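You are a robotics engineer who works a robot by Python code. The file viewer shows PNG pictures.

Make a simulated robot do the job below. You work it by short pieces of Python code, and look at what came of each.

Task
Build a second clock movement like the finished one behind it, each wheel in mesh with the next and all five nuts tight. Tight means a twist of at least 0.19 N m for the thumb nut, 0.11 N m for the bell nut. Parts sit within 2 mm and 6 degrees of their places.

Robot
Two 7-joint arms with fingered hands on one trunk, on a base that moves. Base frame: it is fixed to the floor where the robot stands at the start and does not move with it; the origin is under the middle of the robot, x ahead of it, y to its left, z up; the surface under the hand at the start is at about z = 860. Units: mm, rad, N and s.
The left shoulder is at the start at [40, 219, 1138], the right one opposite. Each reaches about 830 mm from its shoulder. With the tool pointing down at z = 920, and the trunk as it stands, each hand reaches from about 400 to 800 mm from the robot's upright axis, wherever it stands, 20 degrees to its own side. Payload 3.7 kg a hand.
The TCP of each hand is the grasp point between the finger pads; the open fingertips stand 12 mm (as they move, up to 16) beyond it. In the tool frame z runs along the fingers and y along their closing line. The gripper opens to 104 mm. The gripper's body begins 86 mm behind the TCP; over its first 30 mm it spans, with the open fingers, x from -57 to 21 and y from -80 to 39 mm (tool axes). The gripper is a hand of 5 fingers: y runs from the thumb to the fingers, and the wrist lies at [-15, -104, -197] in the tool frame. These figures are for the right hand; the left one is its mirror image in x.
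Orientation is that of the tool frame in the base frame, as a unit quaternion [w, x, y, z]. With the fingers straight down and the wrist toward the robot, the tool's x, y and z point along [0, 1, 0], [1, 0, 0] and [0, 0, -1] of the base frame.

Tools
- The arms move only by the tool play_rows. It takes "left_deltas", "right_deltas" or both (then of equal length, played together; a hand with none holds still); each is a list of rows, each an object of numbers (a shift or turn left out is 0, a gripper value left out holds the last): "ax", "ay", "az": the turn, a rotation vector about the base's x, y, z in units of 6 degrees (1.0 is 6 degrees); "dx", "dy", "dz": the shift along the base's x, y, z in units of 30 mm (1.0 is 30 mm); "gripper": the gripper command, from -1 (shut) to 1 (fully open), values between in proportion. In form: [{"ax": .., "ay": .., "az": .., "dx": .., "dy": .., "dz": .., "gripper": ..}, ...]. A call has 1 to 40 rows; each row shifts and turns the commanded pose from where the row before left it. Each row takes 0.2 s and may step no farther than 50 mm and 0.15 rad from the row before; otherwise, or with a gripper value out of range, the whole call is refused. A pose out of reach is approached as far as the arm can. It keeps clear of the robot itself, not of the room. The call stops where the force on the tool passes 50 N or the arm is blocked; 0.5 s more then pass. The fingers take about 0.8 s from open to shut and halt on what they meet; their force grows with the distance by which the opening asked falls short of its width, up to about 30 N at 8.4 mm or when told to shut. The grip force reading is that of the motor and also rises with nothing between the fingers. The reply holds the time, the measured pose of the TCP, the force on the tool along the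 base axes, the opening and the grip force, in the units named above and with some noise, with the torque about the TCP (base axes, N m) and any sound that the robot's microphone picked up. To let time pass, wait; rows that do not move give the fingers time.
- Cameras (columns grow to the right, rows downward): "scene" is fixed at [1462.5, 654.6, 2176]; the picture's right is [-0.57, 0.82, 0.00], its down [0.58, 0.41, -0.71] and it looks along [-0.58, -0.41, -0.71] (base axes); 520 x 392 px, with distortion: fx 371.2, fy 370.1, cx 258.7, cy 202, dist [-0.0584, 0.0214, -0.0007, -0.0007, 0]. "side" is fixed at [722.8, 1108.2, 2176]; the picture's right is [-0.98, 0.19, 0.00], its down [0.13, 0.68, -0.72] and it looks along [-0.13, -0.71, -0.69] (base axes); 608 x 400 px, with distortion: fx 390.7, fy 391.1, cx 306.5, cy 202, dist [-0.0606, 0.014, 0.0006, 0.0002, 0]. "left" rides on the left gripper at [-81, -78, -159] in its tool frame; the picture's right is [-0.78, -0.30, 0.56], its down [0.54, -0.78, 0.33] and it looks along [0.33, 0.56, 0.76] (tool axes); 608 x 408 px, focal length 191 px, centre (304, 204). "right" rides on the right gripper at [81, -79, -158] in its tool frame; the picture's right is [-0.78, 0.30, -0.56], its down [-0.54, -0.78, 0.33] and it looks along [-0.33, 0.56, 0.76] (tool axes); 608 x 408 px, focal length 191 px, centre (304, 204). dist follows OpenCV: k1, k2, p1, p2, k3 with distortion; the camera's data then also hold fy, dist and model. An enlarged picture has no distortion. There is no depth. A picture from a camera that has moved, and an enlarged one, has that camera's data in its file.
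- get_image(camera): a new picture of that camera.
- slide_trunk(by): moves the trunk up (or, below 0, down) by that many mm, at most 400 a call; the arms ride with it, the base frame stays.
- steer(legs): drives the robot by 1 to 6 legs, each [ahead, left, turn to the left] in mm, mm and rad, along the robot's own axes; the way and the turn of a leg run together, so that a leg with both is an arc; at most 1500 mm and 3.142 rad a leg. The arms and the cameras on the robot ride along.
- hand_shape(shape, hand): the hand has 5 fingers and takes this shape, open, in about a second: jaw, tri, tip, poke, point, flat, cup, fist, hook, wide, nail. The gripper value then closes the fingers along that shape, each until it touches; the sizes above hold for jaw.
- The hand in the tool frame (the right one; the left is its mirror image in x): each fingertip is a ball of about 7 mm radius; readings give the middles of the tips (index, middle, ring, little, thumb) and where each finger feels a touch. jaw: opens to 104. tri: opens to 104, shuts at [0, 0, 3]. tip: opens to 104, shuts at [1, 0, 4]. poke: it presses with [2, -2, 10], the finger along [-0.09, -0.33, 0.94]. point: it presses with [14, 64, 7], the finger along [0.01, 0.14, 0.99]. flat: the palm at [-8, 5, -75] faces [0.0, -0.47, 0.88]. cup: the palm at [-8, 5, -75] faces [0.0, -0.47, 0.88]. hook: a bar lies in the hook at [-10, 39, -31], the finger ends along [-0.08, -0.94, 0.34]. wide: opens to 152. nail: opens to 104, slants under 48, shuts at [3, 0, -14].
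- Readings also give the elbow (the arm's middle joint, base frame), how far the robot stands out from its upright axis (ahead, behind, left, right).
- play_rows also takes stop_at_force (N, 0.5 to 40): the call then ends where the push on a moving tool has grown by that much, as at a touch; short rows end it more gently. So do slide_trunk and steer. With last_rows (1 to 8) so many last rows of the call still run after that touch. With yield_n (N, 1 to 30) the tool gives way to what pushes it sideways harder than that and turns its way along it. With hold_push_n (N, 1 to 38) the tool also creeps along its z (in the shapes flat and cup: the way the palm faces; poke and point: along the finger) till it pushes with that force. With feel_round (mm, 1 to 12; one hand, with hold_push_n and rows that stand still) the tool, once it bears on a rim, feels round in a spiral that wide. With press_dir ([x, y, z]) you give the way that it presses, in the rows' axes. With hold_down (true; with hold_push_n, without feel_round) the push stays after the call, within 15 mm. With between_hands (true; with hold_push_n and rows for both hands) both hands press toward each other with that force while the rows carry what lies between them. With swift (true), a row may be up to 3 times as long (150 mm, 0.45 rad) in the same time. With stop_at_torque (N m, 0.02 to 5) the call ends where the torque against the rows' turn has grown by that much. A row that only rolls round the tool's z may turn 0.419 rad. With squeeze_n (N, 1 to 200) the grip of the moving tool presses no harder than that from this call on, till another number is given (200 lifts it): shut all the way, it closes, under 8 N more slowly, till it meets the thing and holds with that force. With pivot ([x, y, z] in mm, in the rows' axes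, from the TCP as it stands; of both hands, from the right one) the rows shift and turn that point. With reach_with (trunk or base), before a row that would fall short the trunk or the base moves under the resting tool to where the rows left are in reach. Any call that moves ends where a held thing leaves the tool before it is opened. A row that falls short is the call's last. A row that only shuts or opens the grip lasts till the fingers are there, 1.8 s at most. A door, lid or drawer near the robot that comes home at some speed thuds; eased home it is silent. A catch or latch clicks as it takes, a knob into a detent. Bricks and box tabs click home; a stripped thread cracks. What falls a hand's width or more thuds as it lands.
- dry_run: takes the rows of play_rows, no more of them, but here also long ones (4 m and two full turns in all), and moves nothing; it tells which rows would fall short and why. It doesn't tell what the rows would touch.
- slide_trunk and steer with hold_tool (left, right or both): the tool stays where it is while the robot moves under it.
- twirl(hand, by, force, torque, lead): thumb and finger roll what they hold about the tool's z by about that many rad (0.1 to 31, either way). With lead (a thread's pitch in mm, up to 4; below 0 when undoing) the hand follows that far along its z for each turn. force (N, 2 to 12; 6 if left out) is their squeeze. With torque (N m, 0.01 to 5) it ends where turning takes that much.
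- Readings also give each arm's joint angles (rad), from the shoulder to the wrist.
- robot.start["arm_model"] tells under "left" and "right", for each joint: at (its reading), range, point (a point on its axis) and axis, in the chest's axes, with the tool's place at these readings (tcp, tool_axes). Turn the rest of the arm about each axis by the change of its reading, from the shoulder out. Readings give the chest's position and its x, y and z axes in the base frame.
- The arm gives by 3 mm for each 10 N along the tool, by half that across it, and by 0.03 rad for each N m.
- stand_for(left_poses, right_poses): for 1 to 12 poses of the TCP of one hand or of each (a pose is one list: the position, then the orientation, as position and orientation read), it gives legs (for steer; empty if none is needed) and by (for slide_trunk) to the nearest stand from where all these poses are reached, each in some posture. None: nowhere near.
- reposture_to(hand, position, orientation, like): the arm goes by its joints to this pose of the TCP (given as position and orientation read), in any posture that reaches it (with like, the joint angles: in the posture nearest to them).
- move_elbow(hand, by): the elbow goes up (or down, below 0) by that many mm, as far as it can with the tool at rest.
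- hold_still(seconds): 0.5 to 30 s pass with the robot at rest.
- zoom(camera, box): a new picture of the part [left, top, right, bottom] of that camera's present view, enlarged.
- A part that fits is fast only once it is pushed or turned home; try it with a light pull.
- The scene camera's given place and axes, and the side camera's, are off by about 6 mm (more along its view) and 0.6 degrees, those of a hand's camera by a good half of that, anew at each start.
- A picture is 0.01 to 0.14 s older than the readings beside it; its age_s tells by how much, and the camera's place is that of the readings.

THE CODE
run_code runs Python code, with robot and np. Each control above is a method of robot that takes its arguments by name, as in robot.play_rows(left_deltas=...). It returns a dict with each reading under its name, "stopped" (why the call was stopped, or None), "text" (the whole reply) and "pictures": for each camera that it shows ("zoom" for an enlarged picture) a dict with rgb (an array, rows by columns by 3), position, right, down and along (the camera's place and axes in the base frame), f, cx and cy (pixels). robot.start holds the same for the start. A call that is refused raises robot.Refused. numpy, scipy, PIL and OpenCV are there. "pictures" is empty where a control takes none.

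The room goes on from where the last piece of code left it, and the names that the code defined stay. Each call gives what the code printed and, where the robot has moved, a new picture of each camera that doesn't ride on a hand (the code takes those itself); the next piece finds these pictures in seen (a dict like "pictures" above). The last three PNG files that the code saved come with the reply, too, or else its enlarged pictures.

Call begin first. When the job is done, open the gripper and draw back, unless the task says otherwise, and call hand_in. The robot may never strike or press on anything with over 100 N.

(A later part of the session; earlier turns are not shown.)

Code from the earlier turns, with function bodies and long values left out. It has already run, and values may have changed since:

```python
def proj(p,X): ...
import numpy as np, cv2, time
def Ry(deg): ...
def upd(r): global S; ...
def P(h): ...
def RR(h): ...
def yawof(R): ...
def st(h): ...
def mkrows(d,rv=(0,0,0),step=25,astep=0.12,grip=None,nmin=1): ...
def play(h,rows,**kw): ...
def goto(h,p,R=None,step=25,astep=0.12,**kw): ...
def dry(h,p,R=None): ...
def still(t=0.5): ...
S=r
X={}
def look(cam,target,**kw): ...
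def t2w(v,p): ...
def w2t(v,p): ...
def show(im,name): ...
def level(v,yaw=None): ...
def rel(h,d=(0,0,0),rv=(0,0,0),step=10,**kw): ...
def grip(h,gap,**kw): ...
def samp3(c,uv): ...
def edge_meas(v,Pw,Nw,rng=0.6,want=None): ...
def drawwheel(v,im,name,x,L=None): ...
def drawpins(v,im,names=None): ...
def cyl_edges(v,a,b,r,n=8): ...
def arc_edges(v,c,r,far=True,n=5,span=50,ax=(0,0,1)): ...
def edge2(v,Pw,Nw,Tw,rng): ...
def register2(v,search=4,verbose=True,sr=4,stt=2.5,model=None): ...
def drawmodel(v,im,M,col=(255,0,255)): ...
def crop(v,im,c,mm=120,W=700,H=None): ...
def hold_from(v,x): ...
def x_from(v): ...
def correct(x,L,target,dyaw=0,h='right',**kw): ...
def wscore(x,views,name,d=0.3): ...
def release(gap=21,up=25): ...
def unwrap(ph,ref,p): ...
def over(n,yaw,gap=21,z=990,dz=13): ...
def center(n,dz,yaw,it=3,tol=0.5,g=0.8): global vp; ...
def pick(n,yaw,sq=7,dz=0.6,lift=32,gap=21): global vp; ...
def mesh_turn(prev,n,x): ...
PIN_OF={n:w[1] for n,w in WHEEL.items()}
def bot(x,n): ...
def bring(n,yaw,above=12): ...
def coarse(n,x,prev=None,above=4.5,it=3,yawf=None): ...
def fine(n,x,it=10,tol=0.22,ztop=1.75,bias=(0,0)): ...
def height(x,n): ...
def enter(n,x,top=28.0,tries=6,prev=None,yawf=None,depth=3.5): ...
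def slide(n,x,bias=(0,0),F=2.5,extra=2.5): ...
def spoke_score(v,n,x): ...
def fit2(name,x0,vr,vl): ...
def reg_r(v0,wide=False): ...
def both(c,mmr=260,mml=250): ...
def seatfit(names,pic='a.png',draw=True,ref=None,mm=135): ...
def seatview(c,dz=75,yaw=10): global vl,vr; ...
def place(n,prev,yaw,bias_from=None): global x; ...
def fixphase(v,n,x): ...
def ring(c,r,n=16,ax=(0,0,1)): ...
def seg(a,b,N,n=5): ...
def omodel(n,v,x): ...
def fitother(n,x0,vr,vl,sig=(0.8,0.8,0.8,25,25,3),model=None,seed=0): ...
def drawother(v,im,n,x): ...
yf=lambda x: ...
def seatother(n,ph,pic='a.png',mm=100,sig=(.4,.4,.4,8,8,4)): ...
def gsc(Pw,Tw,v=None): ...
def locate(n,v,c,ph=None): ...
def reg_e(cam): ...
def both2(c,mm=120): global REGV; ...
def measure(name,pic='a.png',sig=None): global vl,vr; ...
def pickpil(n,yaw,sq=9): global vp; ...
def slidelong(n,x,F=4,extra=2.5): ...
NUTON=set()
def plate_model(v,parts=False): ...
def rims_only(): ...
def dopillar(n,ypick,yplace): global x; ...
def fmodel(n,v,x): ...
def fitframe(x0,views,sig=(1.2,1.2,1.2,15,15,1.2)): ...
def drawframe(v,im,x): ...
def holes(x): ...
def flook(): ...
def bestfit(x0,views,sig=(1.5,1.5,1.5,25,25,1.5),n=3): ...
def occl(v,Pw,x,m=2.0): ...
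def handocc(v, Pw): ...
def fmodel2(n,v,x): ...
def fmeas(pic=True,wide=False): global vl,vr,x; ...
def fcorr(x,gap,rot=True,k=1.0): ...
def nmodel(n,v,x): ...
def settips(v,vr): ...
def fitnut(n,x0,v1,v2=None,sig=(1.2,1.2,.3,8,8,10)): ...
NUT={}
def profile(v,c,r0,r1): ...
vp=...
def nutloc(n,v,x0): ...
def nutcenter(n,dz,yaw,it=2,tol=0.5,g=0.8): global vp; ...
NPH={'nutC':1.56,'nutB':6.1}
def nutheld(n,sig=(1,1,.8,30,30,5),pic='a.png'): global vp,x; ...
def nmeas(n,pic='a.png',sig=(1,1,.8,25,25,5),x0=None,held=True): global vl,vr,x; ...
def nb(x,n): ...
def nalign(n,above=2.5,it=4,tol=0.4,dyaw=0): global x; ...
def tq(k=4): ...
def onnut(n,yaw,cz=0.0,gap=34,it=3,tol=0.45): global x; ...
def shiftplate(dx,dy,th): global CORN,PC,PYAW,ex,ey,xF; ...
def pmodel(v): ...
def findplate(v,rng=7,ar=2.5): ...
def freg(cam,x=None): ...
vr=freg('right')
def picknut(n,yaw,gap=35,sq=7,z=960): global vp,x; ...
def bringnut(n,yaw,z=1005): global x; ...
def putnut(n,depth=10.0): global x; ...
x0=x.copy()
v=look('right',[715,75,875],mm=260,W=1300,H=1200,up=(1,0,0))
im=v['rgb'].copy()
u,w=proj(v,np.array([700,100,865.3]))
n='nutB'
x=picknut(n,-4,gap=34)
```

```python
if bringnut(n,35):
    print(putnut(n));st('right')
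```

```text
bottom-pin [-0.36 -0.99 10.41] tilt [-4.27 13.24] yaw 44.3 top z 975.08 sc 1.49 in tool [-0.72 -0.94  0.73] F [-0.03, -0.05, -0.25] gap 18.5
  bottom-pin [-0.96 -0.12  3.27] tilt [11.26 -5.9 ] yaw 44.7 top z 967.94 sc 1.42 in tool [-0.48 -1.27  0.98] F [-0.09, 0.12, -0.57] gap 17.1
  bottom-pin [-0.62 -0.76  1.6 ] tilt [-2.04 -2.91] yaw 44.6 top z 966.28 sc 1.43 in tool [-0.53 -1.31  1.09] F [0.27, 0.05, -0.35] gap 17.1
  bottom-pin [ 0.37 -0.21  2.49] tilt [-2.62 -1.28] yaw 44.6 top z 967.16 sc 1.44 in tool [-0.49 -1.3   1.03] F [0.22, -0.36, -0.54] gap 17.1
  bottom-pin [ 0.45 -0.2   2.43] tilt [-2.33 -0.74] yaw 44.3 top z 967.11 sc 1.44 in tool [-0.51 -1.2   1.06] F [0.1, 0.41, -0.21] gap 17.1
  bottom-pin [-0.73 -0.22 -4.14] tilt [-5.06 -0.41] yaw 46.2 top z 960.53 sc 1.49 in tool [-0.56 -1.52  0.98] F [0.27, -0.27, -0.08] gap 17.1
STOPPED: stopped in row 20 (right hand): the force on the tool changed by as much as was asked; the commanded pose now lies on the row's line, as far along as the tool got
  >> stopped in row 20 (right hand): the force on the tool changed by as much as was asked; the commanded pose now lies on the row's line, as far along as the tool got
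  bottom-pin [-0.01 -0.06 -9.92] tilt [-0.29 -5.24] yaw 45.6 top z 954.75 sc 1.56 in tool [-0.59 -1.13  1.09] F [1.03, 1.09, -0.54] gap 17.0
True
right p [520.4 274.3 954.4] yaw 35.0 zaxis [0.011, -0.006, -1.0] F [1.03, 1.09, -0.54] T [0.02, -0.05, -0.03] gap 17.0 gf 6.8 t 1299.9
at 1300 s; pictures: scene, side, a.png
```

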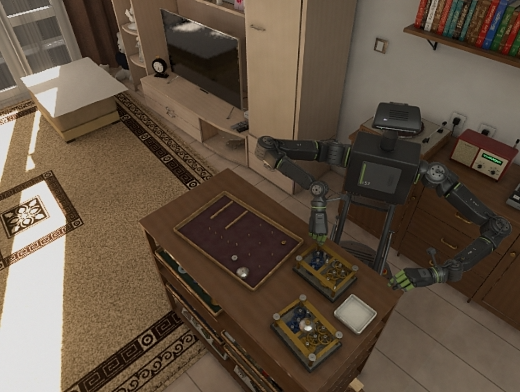

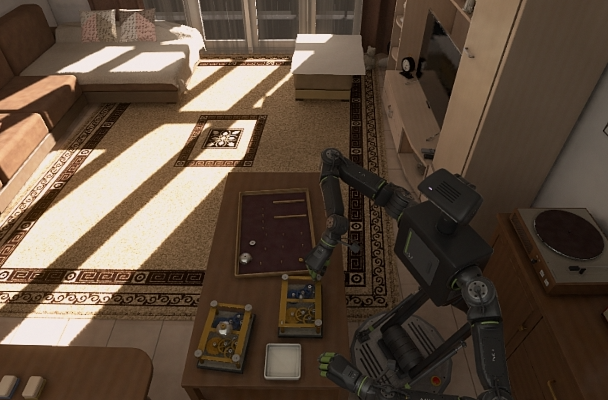

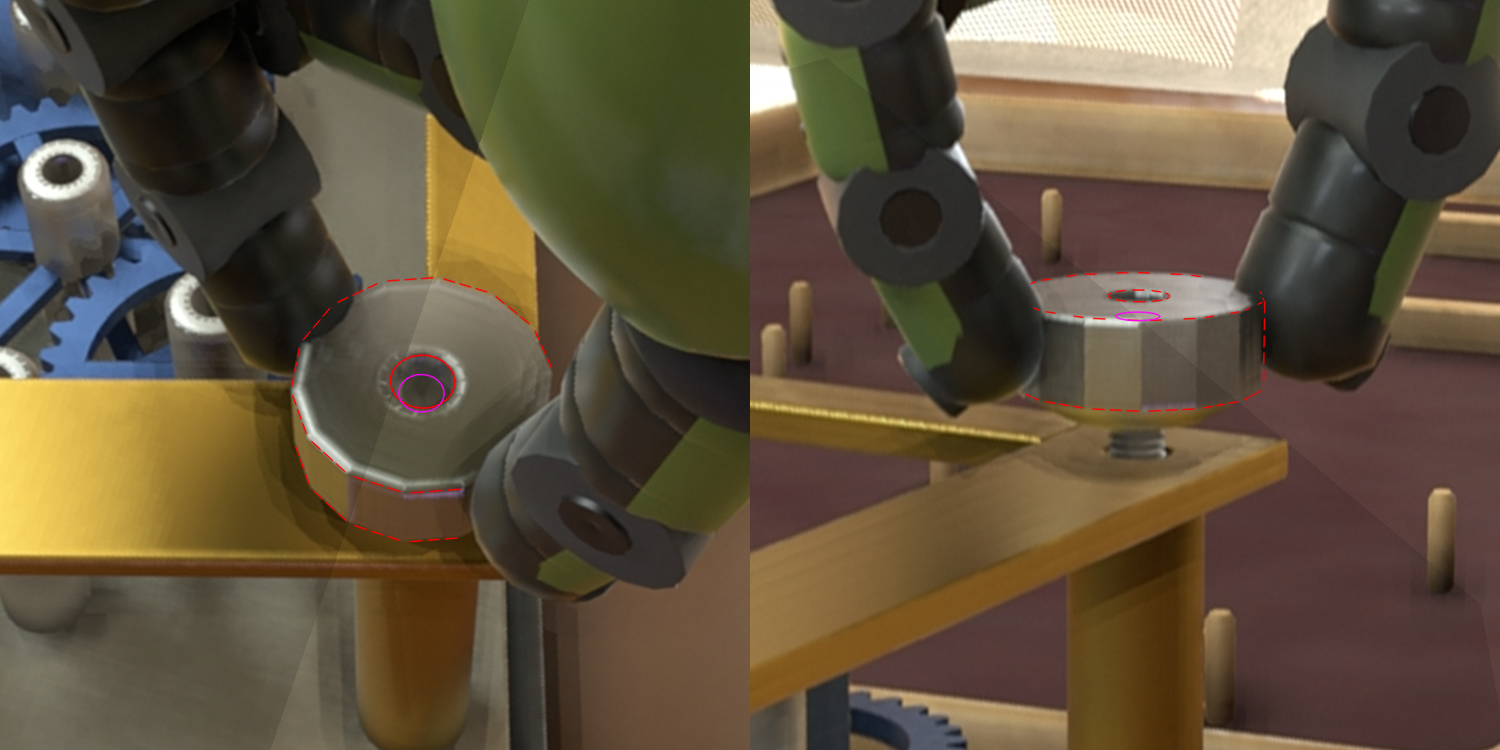

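```python
code='''
def rundown(n,seat=950.6,first=12,torque=0.1,gap=35):
    global x
    NUTON.add(PIN_OF[n])
    r=upd(robot.twirl(hand='right',by=first,force=6,torque=torque,lead=1.35));still();st('right')
    x0=x.copy();x0[2]=max(seat,x[2]-first/6.28*1.4);x=nmeas(n,x0=x0,sig=(.3,.3,1,6,6,10),pic='b.png')
    if r['stopped']: return r
    d=x[:3]-t2w(vr,[0.1,-1.0,0.8]);rel('right',d*0.85,step=.7,stop_at_force=3)
    r=upd(robot.twirl(hand='right',by=14,force=6,torque=torque,lead=0.9));still();st('right')
    x0=x.copy();x0[2]=seat;x=nmeas(n,x0=x0,sig=(.3,.3,.8,6,6,10));NUT[n]=x.copy();return r
def leave(gap=35,up=45):
    grip('right',gap);play('right',mkrows([0,0,14],step=2)+mkrows([0,0,up-14],step=8),stop_at_force=4);still()
'''
open('lib29.py','a').write(code);exec(code)
r=rundown(n)
```

```text
>> fingers rolled: 12.025
  >> strokes: 17
right p [520.5 275.7 952.7] yaw 35.0 zaxis [0.012, -0.006, -1.0] F [-0.15, 0.31, -0.05] T [-0.02, -0.04, -0.01] gap 31.6 gf 0.2 t 1334.7
  bottom-pin [ -0.02  -0.07 -12.66] tilt [-4.16 -0.99] yaw 49.2 top z 952.02 sc 1.67 in tool [-0.8  -0.87  1.47] F [-0.15, 0.31, -0.05] gap 31.6
STOPPED: the twist at the wrist rose to the torque asked for
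  >> fingers rolled: 7.732
  >> strokes: 13
  >> stopped: the twist at the wrist rose to the torque asked for
right p [520.3 276.1 950.8] yaw -9.1 zaxis [0.016, 0.003, -1.0] F [0.07, 0.12, -0.2] T [-0.02, -0.02, -0.01] gap 32.8 gf 0.1 t 1377.5
  bottom-pin [  0.18  -0.37 -14.03] tilt [-4.43 -0.27] yaw 38.0 top z 950.64 sc 1.73 in tool [-1.19 -0.56  1.52] F [0.07, 0.12, -0.2] gap 32.8
at 1378 s; pictures: scene, side, b.png, a.png
```

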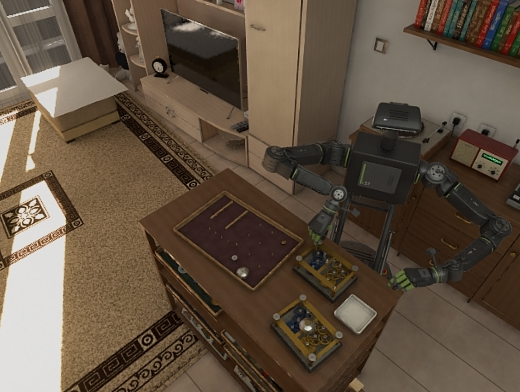

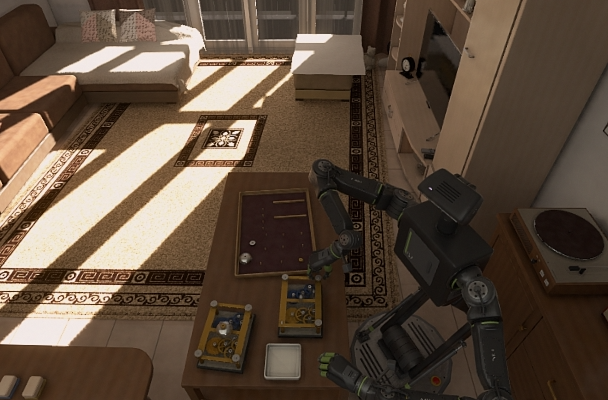

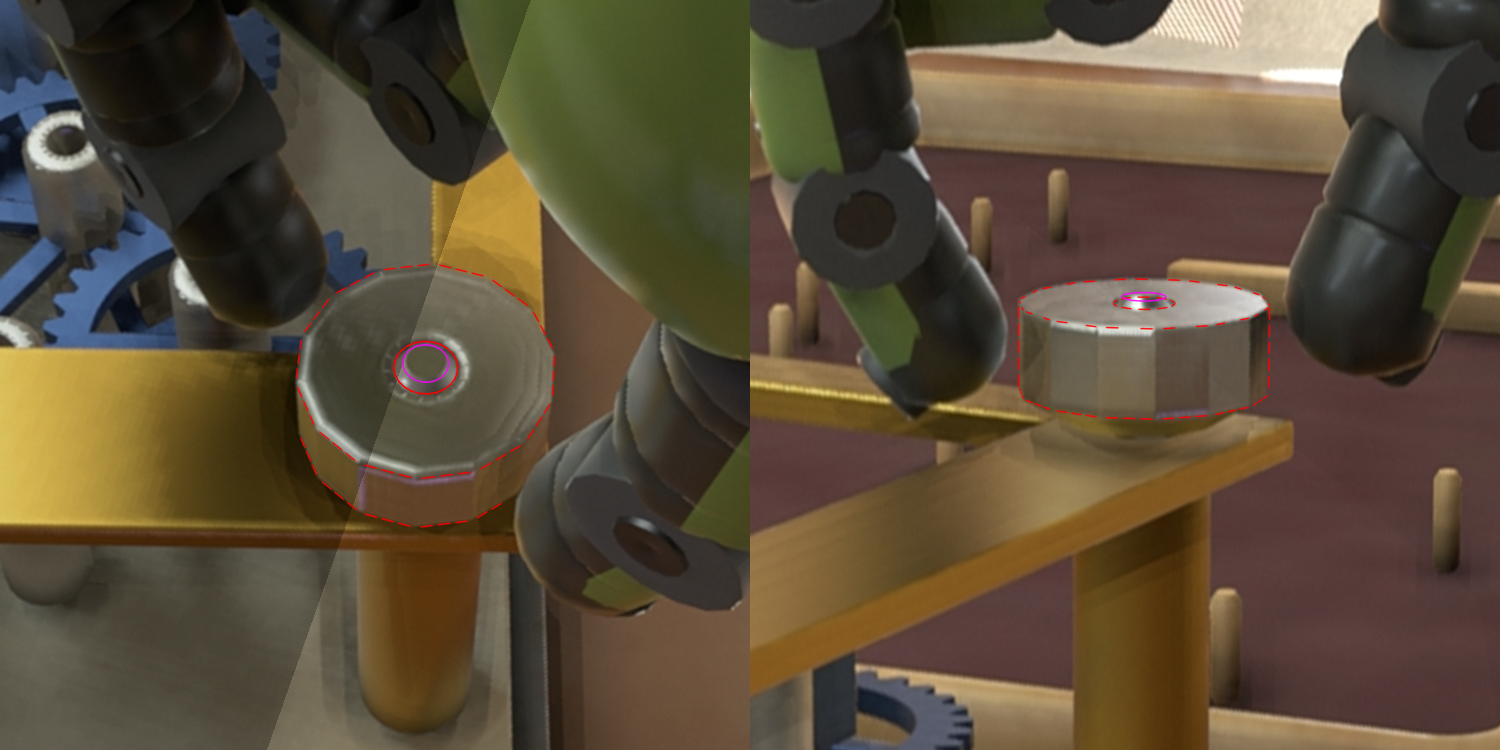

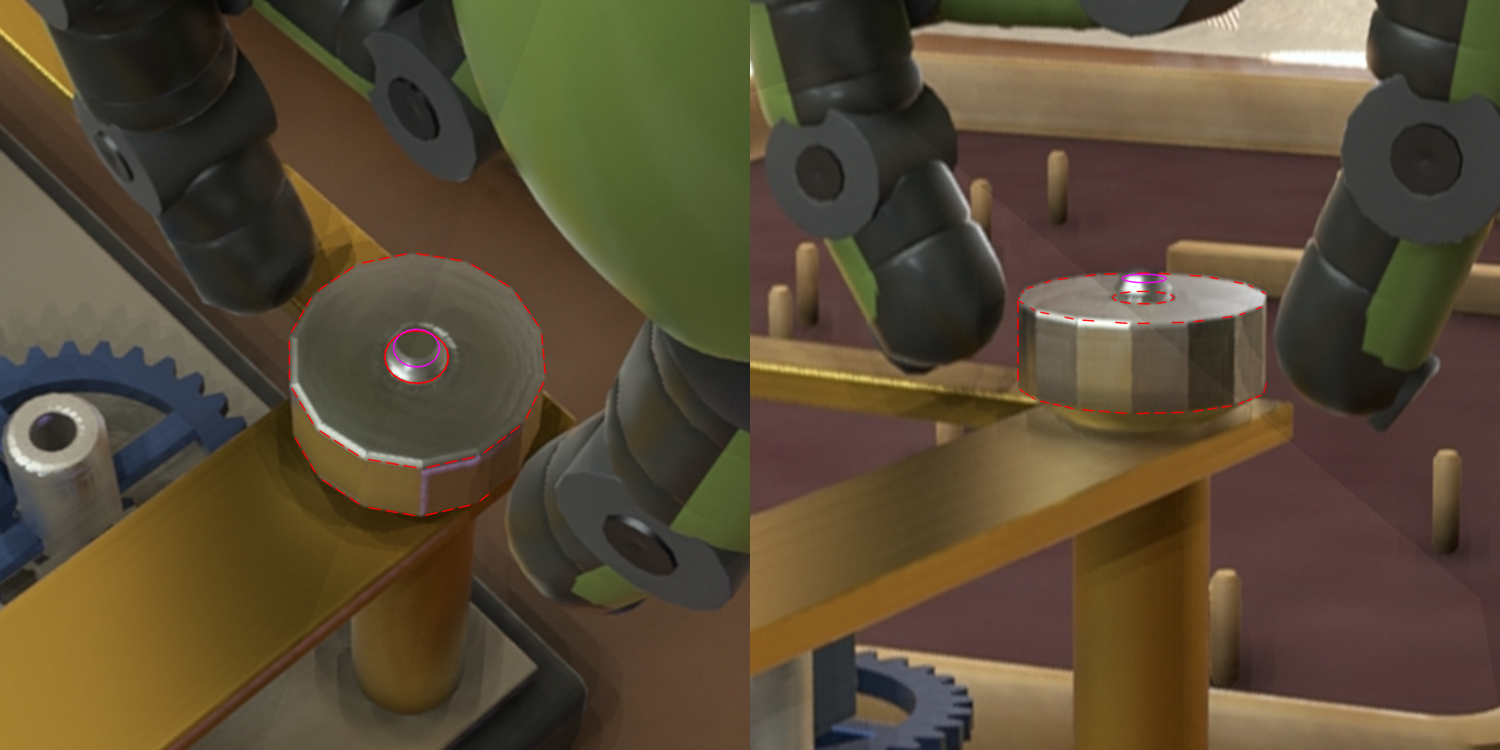

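```python
leave()
n='nutA';X[n][:2]=[752.5,-3.7];PIN_OF[n]='Q4'
goto('right',[620,150,1000],Ry(-25),step=20,astep=0.08)
x=picknut(n,-24.4,gap=35,z=990)
for yw in(50,40,30,20,-20,-40,-80): print(yw,dry('right',X['Q4']+[0,0,5],Ry(yw)).split('\n')[0][:120])
```

```text
center [751.63  -3.29 876.94  -1.38  -0.35   0.53] sc 0.80 d [ 1.53  1.11 -2.91] rv [-3.38  0.46 -5.73]
  center [752.47  -4.59 876.94  -0.     0.12   0.07] sc 0.77 d [0.14 0.   1.18] rv [-3.88 -0.47 -3.67]
  center [752.48  -4.6  876.94  -0.12   0.3   -0.04] sc 0.77 d [ 0.15 -0.01 -9.82] rv [-3.88 -0.47 -3.67]
  center [753.46  -3.77 876.94  -1.23  -0.35   0.92] sc 0.82 d [-0.08 -1.94 -0.43] rv [-3.29  0.64 -7.74]
  center [752.89  -3.79 876.94  -6.4   -0.28   0.81] sc 0.82 d [ 0.67  0.96 -1.04] rv [-1.7  -0.71  4.56]
  center [752.9   -3.79 876.94  -8.67  -0.03   0.64] sc 0.82 d [ 0.68  0.97 -4.94] rv [-1.7  -0.71  4.56]
  center [752.19  -4.31 876.94  -6.23  -0.4    0.27] sc 0.81 d [-0.42 -0.84 -0.21] rv [-3.03 -0.38  5.21]
  center [751.85  -3.94 876.94 -10.14  -0.36   0.55] sc 0.81 d [ 0.71 -0.01  0.44] rv [-1.72 -2.87  3.89]
  center [752.02  -4.13 876.94 -12.    -0.29   0.58] sc 0.81 d [-0.5   0.37  0.19] rv [-2.42 -2.1   3.37]
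  before closing [ 0.12 -1.21  0.91] None [0.09, 0.25, 0.2]
  held [752.    -6.25 898.34 -24.67  20.65  -0.87] sc 0.83 in tool [-1.07  0.2   1.95] gap 22.3 gf 7.5 [[-0.4, 12.9, 4.2], None, None, None, [-0.2, -11.8, 2.0]]
50 every row is in reach
40 every row is in reach
30 every row is in reach
20 every row is in reach
-20 every row is in reach
-40 every row is in reach
-80 right hand would fall short: row 10 (row 10: joint 2 at its end (1 is at the shoulder); short by 6.0 mm and 0.017 rad; n
at 1404 s; pictures: scene, side, b.png
```

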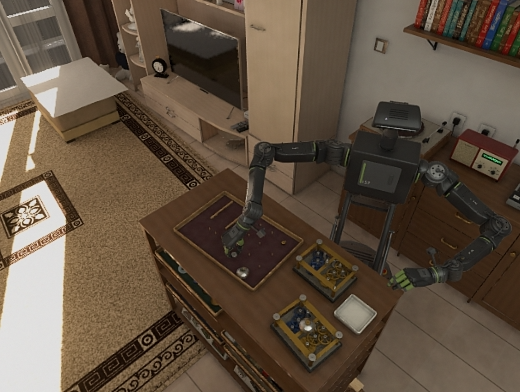

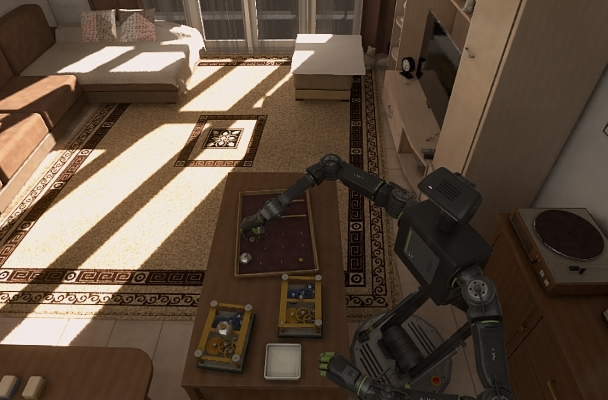

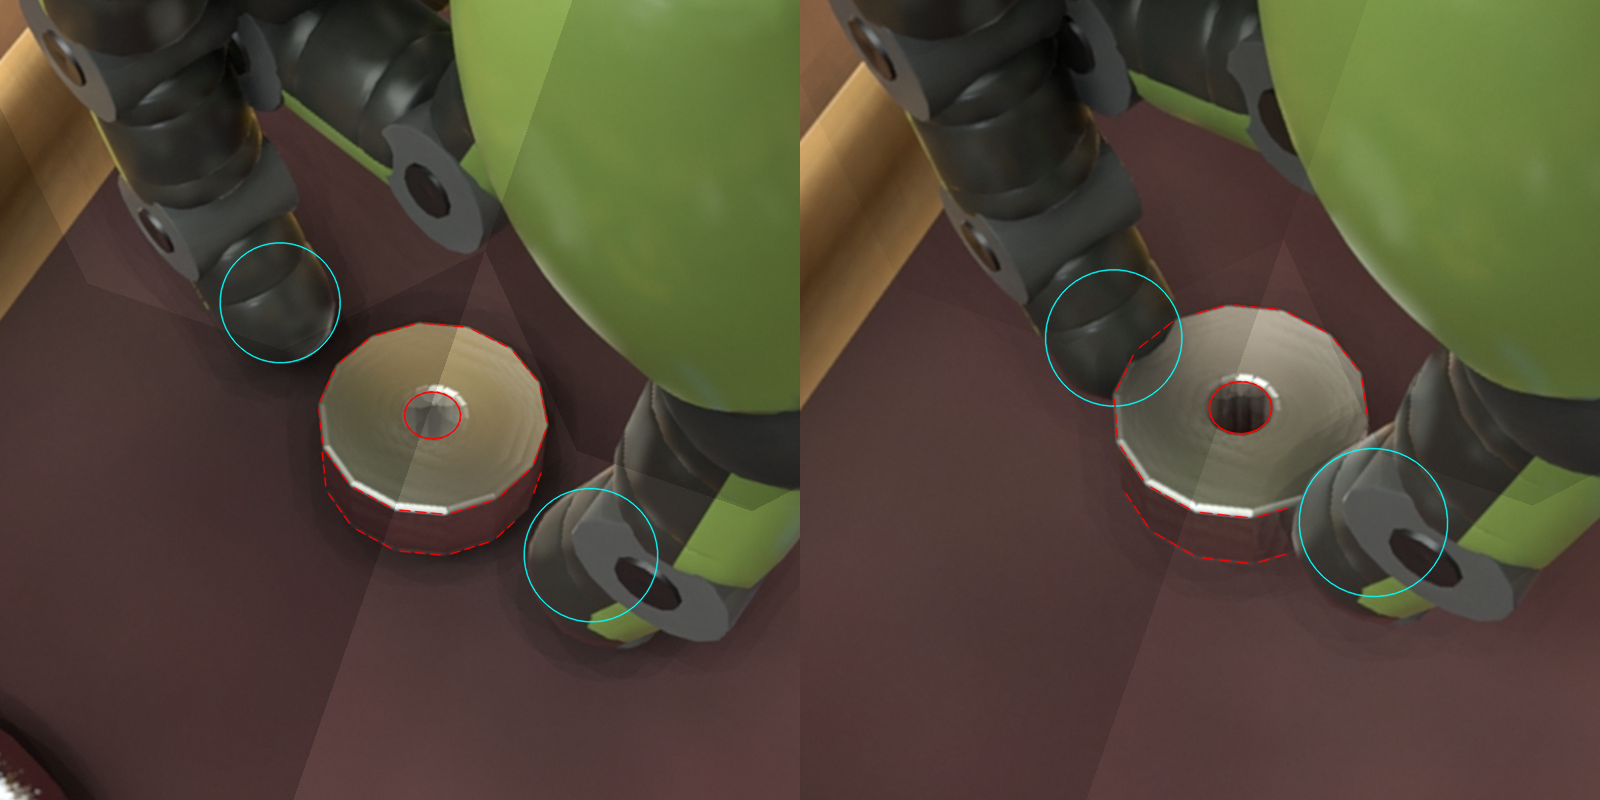

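```python
for i in range(2):
    play('right',mkrows([-8,8,0],step=4));still(1.0);x=nutheld(n,pic='b.png');print(S['right_fingertips'][0],S['right_fingertips'][4])
```

```text
held [743.56   3.06 899.07 -21.25  21.07   0.42] sc 0.79 in tool [-0.97 -0.36  1.91] gap 23.4 gf 7.1 [[0.3, 11.7, 3.6], None, None, None, [0.4, -12.7, 1.6]]
[0.6, 16.2, 4.8] [-0.2, -18.1, 1.5]
  held [736.2   10.38 898.21 -27.53   2.35  -1.13] sc 0.86 in tool [-0.45 -0.58  2.18] gap 23.4 gf 6.9 [[0.6, 12.2, 3.2], None, None, None, [0.7, -12.3, 2.9]]
[0.6, 16.2, 4.8] [0.9, -19.8, 2.9]
at 1408 s; pictures: scene, side, b.png
```

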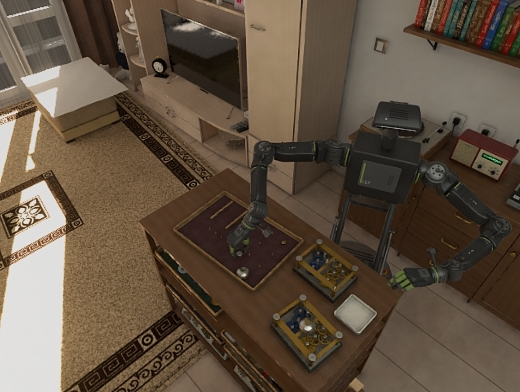

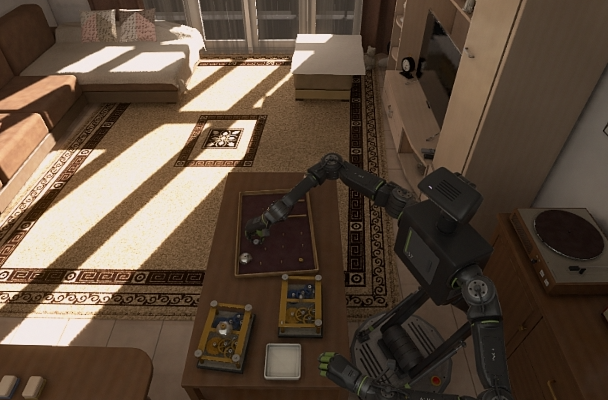

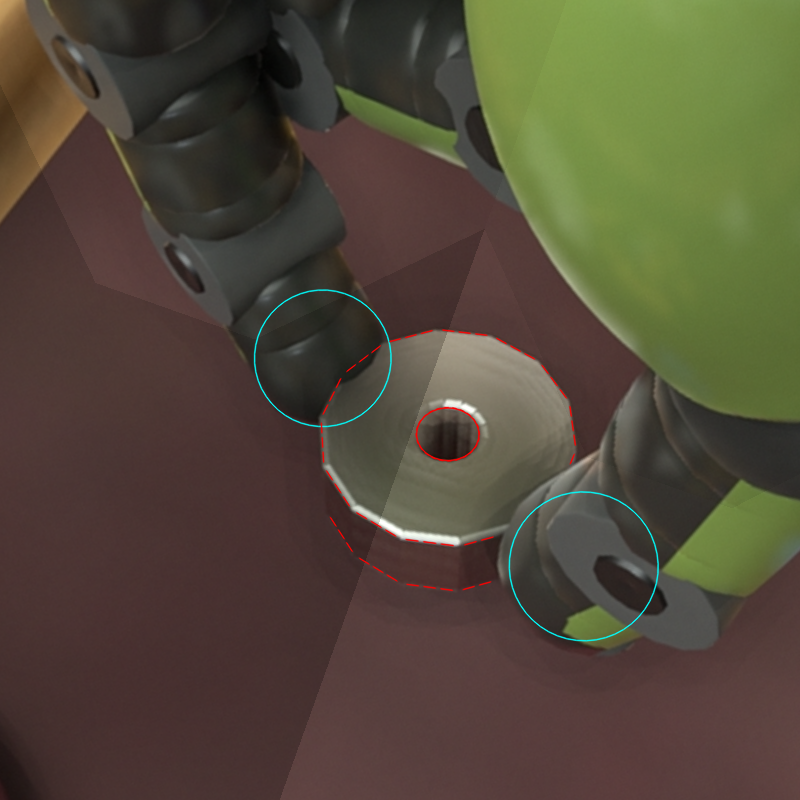

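```python
play('right',mkrows([10,-10,-16],step=3)+mkrows([0,0,-8],step=0.45),stop_at_force=1.5);still();x=nutheld(n,pic='b.png')
grip('right',35);still();X[n][:2]=x[:2];NPH[n]=x[5]
x=nutcenter(n,0.4,yawof(RR('right')),3,0.5);print(w2t(vp,x[:3]),S.get('right_touch'),S['right_mean force'])
x[3:5]=0;hold_from(vp,x)
grip('right',0,squeeze_n=7);still(0.8);print(S['right_mean force'],S.get('right_touch'))
play('right',mkrows([0,0,5],step=1.0)+mkrows([0,0,18],step=2.5),stop_at_force=5);still();x=nutheld(n,pic='b.png')
```

```text
held [746.55   1.55 878.62  -8.5  -13.21  -1.05] sc 0.85 in tool [ 0.4  -1.4   0.41] gap 23.4 gf 7.0 [[0.5, 12.3, 4.1], None, None, None, [0.8, -12.6, 2.9]]
  center [746.49   1.09 876.94 -13.94  -0.12  -1.16] sc 0.85 d [-0.35  0.23 -1.29] rv [-2.08 -1.03 -0.43]
  center [745.68   3.03 876.94 -13.96  -0.41  -0.89] sc 0.88 d [-1.2   0.13  0.19] rv [-1.64  1.03 -0.57]
  center [744.91   1.64 876.94 -28.9   -0.07  -1.11] sc 0.87 d [-0.29 -0.8  -1.31] rv [-2.18  2.54  0.61]
  center [746.08   2.14 876.94 -13.05  -0.18  -1.24] sc 0.85 d [-0.67 -0.18 -0.15] rv [-0.72  4.54  0.34]
[-0.44 -1.14  0.54] [[2.1, 26.9, 11.2], None, None, None, None] [0.71, 0.9, 4.07]
[0.56, -0.39, 4.28] [[1.4, 14.3, 8.9], None, None, None, [0.7, -13.3, 3.1]]
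  held [743.37   0.87 896.8  -17.94  11.6   -4.84] sc 0.78 in tool [-0.52 -0.68  1.45] gap 17.8 gf 6.9 [[-0.2, 11.9, 4.3], None, None, None, [1.2, -13.5, 3.4]]
at 1425 s; pictures: scene, side, b.png
```

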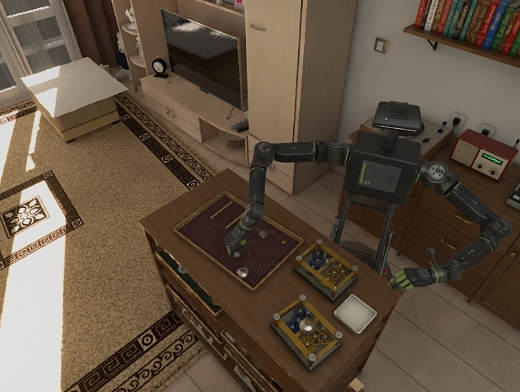

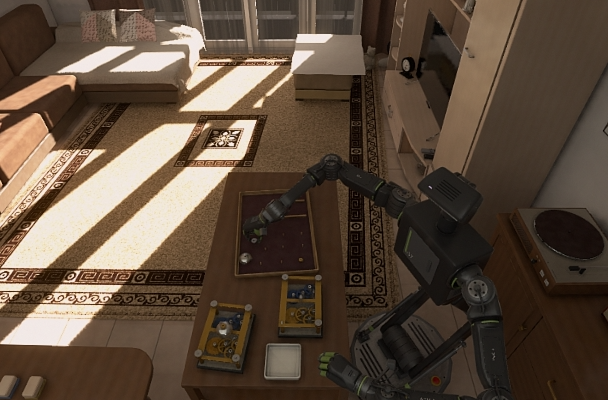

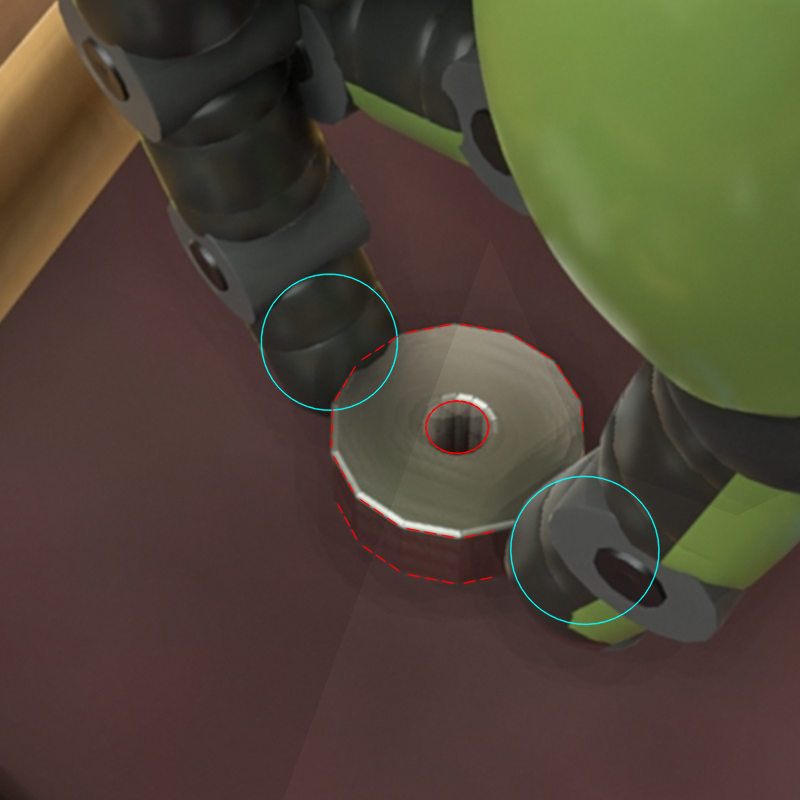

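```python
if bringnut(n,35):
    print(putnut(n));st('right')
```

```text
bottom-pin [-1.66 -0.59  9.12] tilt [-16.61  10.95] yaw 54.4 top z 973.93 sc 1.57 in tool [-0.01 -1.07  0.57] F [-0.18, -0.32, -0.69] gap 17.8
  bottom-pin [-0.92 -0.33  3.46] tilt [ 2.86 -1.74] yaw 54.3 top z 968.26 sc 1.54 in tool [ 0.05 -1.27  0.34] F [0.01, -0.05, -0.66] gap 17.8
  bottom-pin [ 0.03 -0.48  1.71] tilt [-0.19 -0.93] yaw 54.5 top z 966.51 sc 1.60 in tool [ 0.05 -1.22  0.42] F [0.15, 0.07, -0.73] gap 17.8
  bottom-pin [ 0.93 -0.45  2.79] tilt [-0.26 -1.34] yaw 54.7 top z 967.60 sc 1.52 in tool [-0.04 -1.16  0.56] F [-0.44, -0.16, -0.06] gap 17.8
  bottom-pin [-0.35  0.68  2.48] tilt [-6.46  5.63] yaw 54.9 top z 967.28 sc 1.55 in tool [ 0.02 -1.02  0.53] F [0.45, -0.12, -0.84] gap 17.8
  bottom-pin [-0.13 -0.34 -4.6 ] tilt [-3.04 -1.19] yaw 54.5 top z 960.21 sc 1.59 in tool [ 0.05 -1.08  0.36] F [0.39, 0.49, -0.67] gap 17.5
  bottom-pin [ 0.19  0.01 -9.36] tilt [-29.14  16.14] yaw 56.0 top z 955.44 sc 1.69 in tool [-0.08 -0.42  0.05] F [0.84, -0.87, -0.18] gap 18.9
True
right p [682.6 431.6 954.4] yaw 35.2 zaxis [0.007, 0.019, -1.0] F [0.84, -0.87, -0.18] T [-0.04, -0.02, -0.01] gap 18.9 gf 7.0 t 1450.1
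at 1450 s; pictures: scene, side, a.png
```

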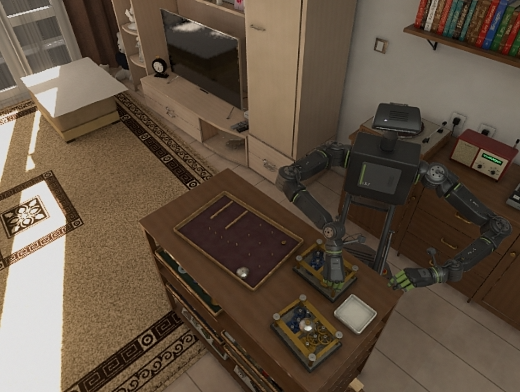

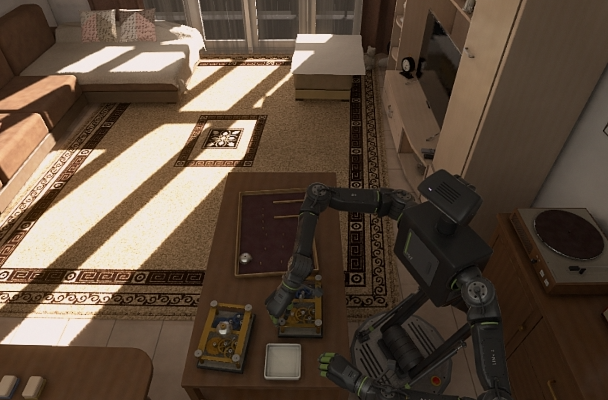

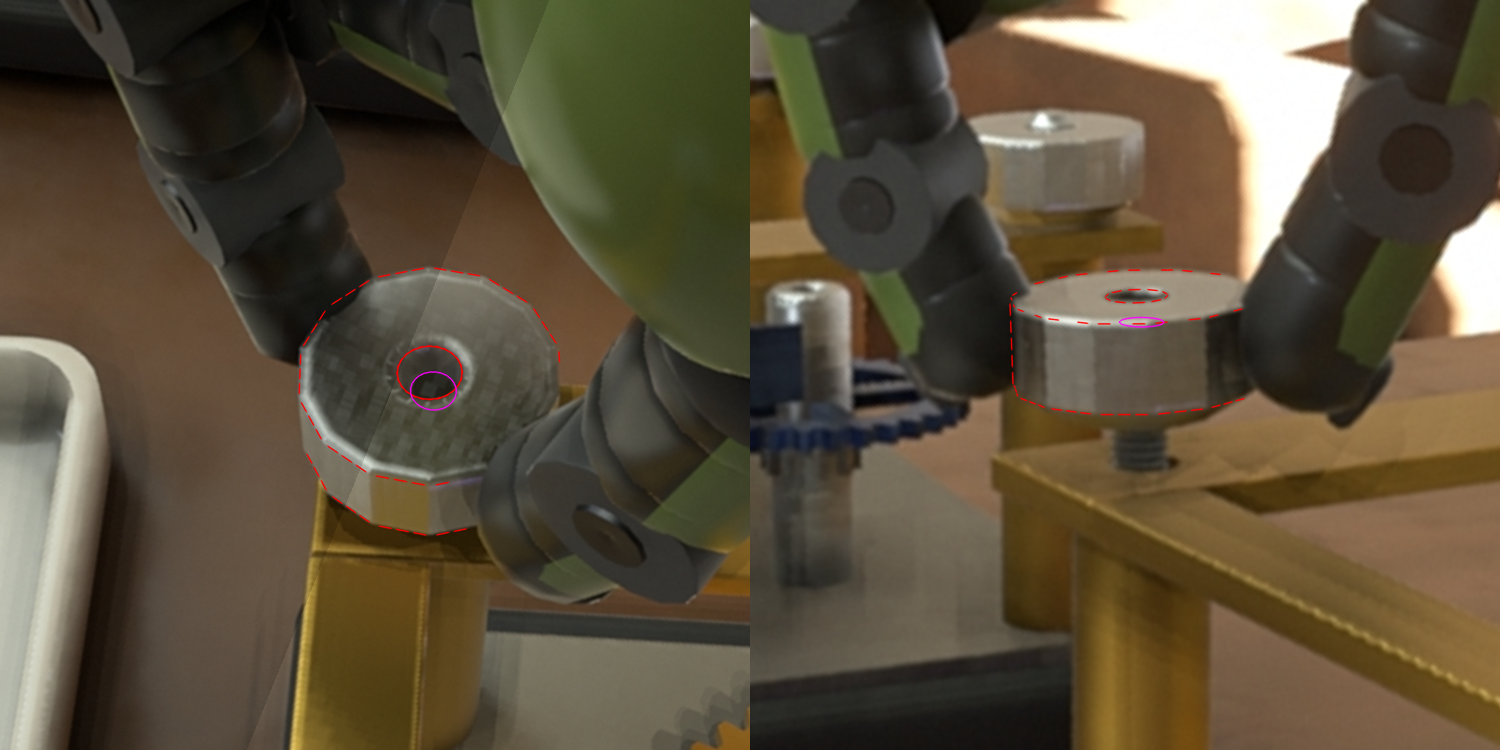

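```python
rv=level(vr);print(rv);rel('right',[0.3,-0.3,0],rv,step=1)
play('right',mkrows([0,0,-3],step=0.3),stop_at_force=1.5);still();x=nmeas(n);st('right')
if x[2]<955.0 and np.linalg.norm(x[3:5])<40: r=rundown(n)
```

```text
[-0.02  0.   -0.  ]
STOPPED: stopped in row 1 (right hand): the force on the tool changed by as much as was asked; the commanded pose now lies on the row's line, as far along as the tool got
  >> stopped in row 1 (right hand): the force on the tool changed by as much as was asked; the commanded pose now lies on the row's line, as far along as the tool got
  bottom-pin [  0.51  -0.21 -10.7 ] tilt [-9.37 -3.84] yaw 55.6 top z 954.11 sc 1.67 in tool [-0.14 -0.78  0.69] F [0.81, -1.3, -1.74] gap 17.1
right p [681.4 430.5 954.6] yaw 35.3 zaxis [0.006, 0.003, -1.0] F [0.81, -1.3, -1.74] T [-0.01, 0.0, -0.01] gap 17.1 gf 6.4 t 1451.8
  >> fingers rolled: 12.008
  >> strokes: 17
right p [682.7 430.7 950.8] yaw 35.3 zaxis [0.006, 0.003, -1.0] F [0.14, -0.02, -0.12] T [0.01, 0.02, -0.02] gap 27.1 gf 0.1 t 1486.4
  bottom-pin [  0.58  -0.1  -13.49] tilt [-7.74 -2.69] yaw 73.9 top z 951.32 sc 1.58 in tool [-0.65 -0.83  0.93] F [0.14, -0.02, -0.12] gap 27.1
STOPPED: the twist at the wrist rose to the torque asked for
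  >> fingers rolled: 7.54
  >> strokes: 12
  >> stopped: the twist at the wrist rose to the torque asked for
right p [684.  430.8 950.7] yaw -0.3 zaxis [0.0, 0.003, -1.0] F [-0.31, 0.14, -0.14] T [0.01, -0.01, -0.01] gap 32.4 gf 0.0 t 1526.8
  bottom-pin [  0.35  -0.11 -14.7 ] tilt [-7.95 -3.85] yaw 82.4 top z 950.11 sc 1.67 in tool [ 0.14 -1.78  0.44] F [-0.31, 0.14, -0.14] gap 32.4
at 1527 s; pictures: scene, side, b.png, a.png
```

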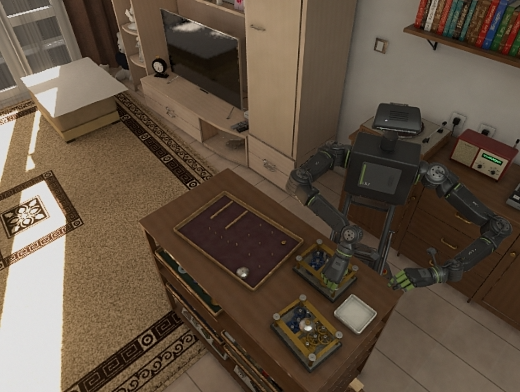

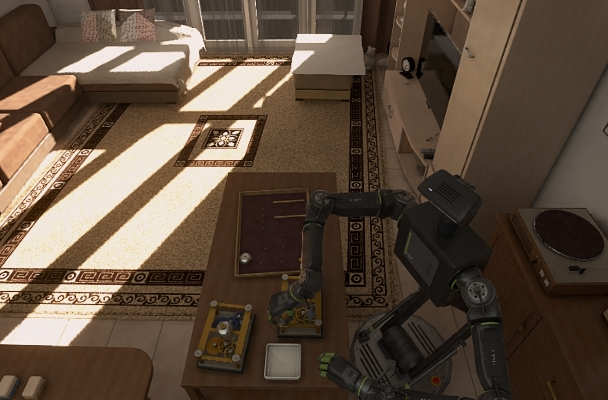

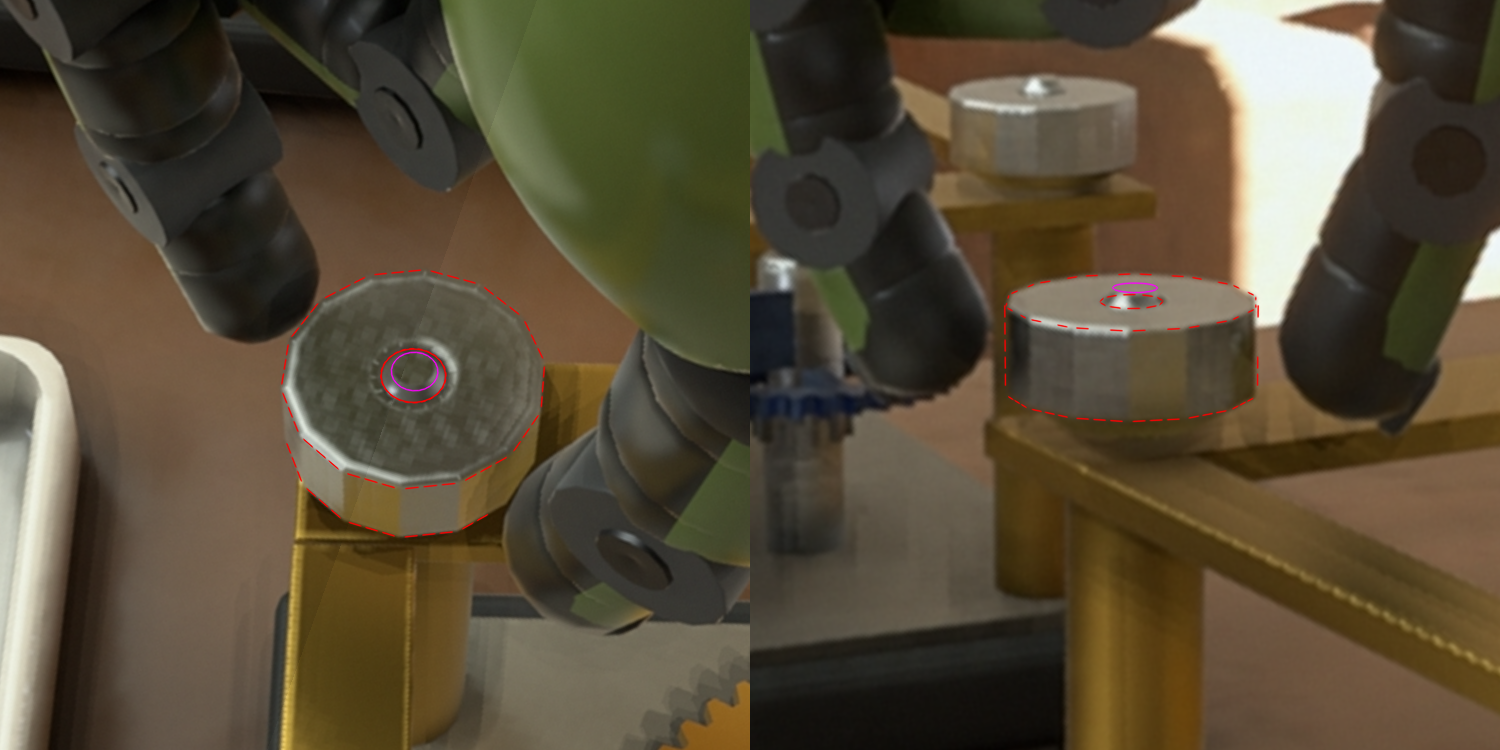

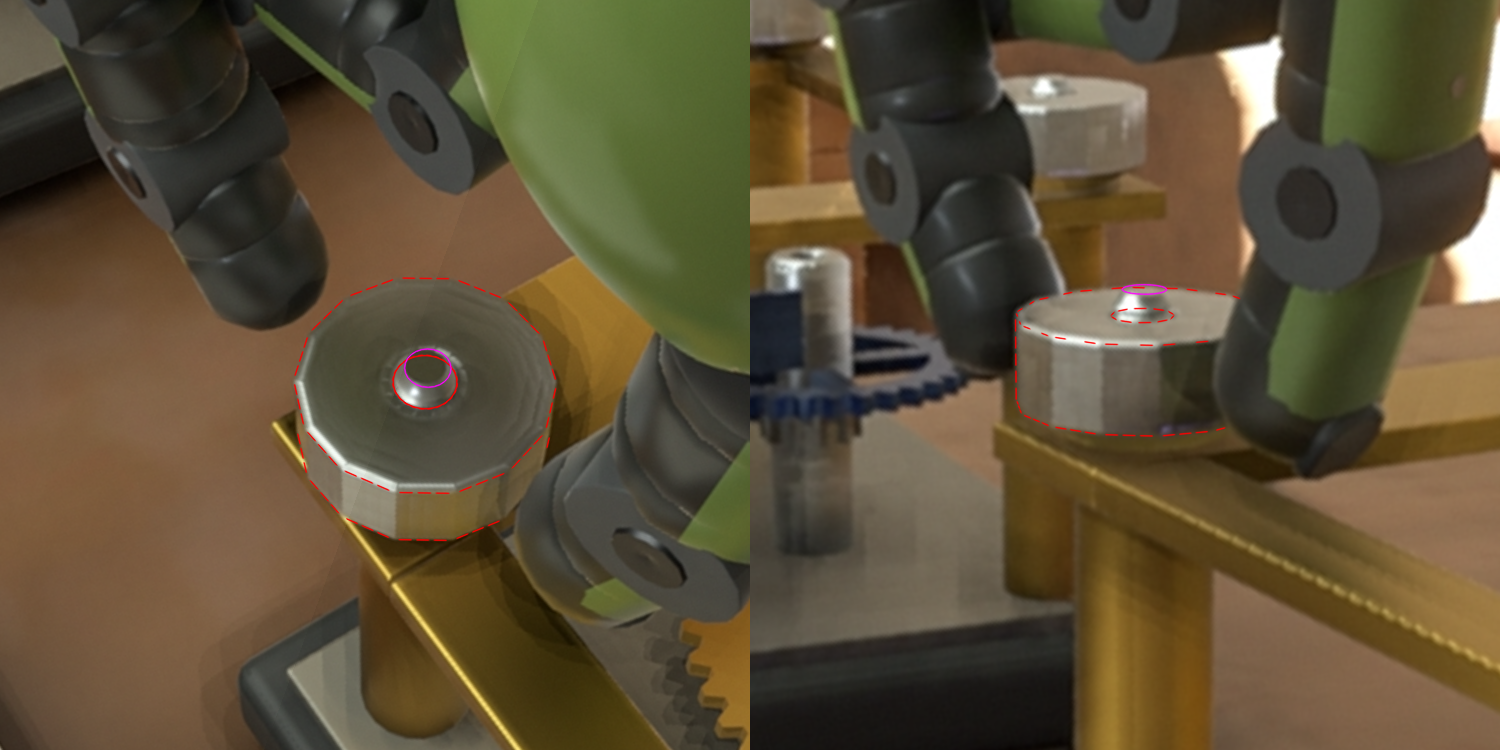

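```python
leave(up=55)
upd(robot.hand_shape(shape='tri',hand='right'));grip('right',37);still();print(S['right_fingertips'])
code='''
TC=np.array([0.3,0.0,1.4])
def settips(v,vr):
    T=np.array(S['right_fingertips']);L=[]
    for i in ((0,1,4) if S['right_shape']=='tri' else (0,4)):
        s=-1.2 if i==4 else 1
        L+=[(t2w(vr,T[i]),8.2),(t2w(vr,T[i]+[0,5*s,-10]),9.5),(t2w(vr,T[i]+[0,9*s,-22]),11.5)]
    v['tipsW']=L
def nlook(n,pic='a.png',dyaw=0):
    global x
    x0=NUT[n].copy();x0[3:5]=0;x0[5]+=dyaw;x=nmeas(n,x0=x0,sig=(.3,.3,.3,4,4,3.5),pic=pic,held=False);NUT[n]=x.copy();return x
def onnut(n,yaw,c=None,it=4,tol=0.45,snap=True):
    global x
    c=TC if c is None else np.array(c,float);x=NUT[n]
    yw=x[5]+np.round((yaw-x[5])/(180/7))*180/7 if snap else yaw
    p=x[:3]-Ry(yw)@c;q=P('right')
    if np.linalg.norm(p[:2]-q[:2])>6 or q[2]>p[2]+25:
        z=max(p[2]+45,1000) if np.linalg.norm(p[:2]-q[:2])>6 else q[2]
        if q[2]<z-3: goto('right',[q[0],q[1],z],step=8,stop_at_force=4)
        goto('right',[p[0],p[1],z],Ry(yw),step=20,astep=0.08);goto('right',p+[0,0,16],Ry(yw),step=6,stop_at_force=3);still();x=nlook(n)
        d=x[:3]+[0,0,4]-(vr['pt']+Ry(yw)@c);play('right',mkrows([d[0],d[1],0],level(vr,yw),1.5,0.07)+mkrows([0,0,d[2]],step=1.5),stop_at_force=2.5);still()
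    for i in range(it+1):
        x=nlook(n);rv=level(vr,yw);d=x[:3]-(vr['pt']+Ry(yw)@c)
        if (np.linalg.norm(d[:2])<tol and abs(d[2])<0.5 and np.linalg.norm(rv)<0.03) or i==it: break
        play('right',mkrows(d*(0.75 if np.linalg.norm(d)<1.3 else 1),rv if np.linalg.norm(rv)>0.01 else (0,0,0),1.5,0.07,nmin=2),stop_at_force=3);still()
    return np.linalg.norm(d)
'''
open('lib30.py','w').write(code);exec(code)
NUT['nutA']=x.copy();print(onnut('nutA',35));st('right');print(S['right_fingertips'])
```

```text
[[9.5, 26.8, 4.7], [-8.9, 25.7, 3.3], [-24.8, -7.6, -54.5], [-36.1, -7.6, -61.7], [0.3, -26.0, 2.7]]
  bottom-pin [  0.42  -0.06 -14.68] tilt [-4.84 -0.27] yaw 82.6 top z 950.12 sc 1.67 in tool [-0.5  -0.86 18.32] F [0.05, 0.18, 0.09] gap 37.4
  bottom-pin [  0.47  -0.08 -14.74] tilt [-6.18 -0.43] yaw 82.7 top z 950.07 sc 1.65 in tool [ 0.06 -0.35  5.96] F [0.12, -0.3, -0.29] gap 37.4
  bottom-pin [  0.5   -0.12 -14.76] tilt [-6.08 -0.97] yaw 82.8 top z 950.05 sc 1.67 in tool [ 0.34 -0.39  1.58] F [0.38, 0.11, 0.18] gap 37.4
0.42540456081014283
right p [682.3 430.4 951.5] yaw 30.9 zaxis [0.005, 0.002, -1.0] F [0.38, 0.11, 0.18] T [-0.02, 0.01, 0.01] gap 37.4 gf 0.0 t 1544.7
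[[9.5, 26.8, 4.7], [-8.9, 25.7, 3.3], [-24.8, -7.6, -54.5], [-36.1, -7.6, -61.7], [0.3, -26.0, 2.7]]
at 1545 s; pictures: scene, side, a.png
```

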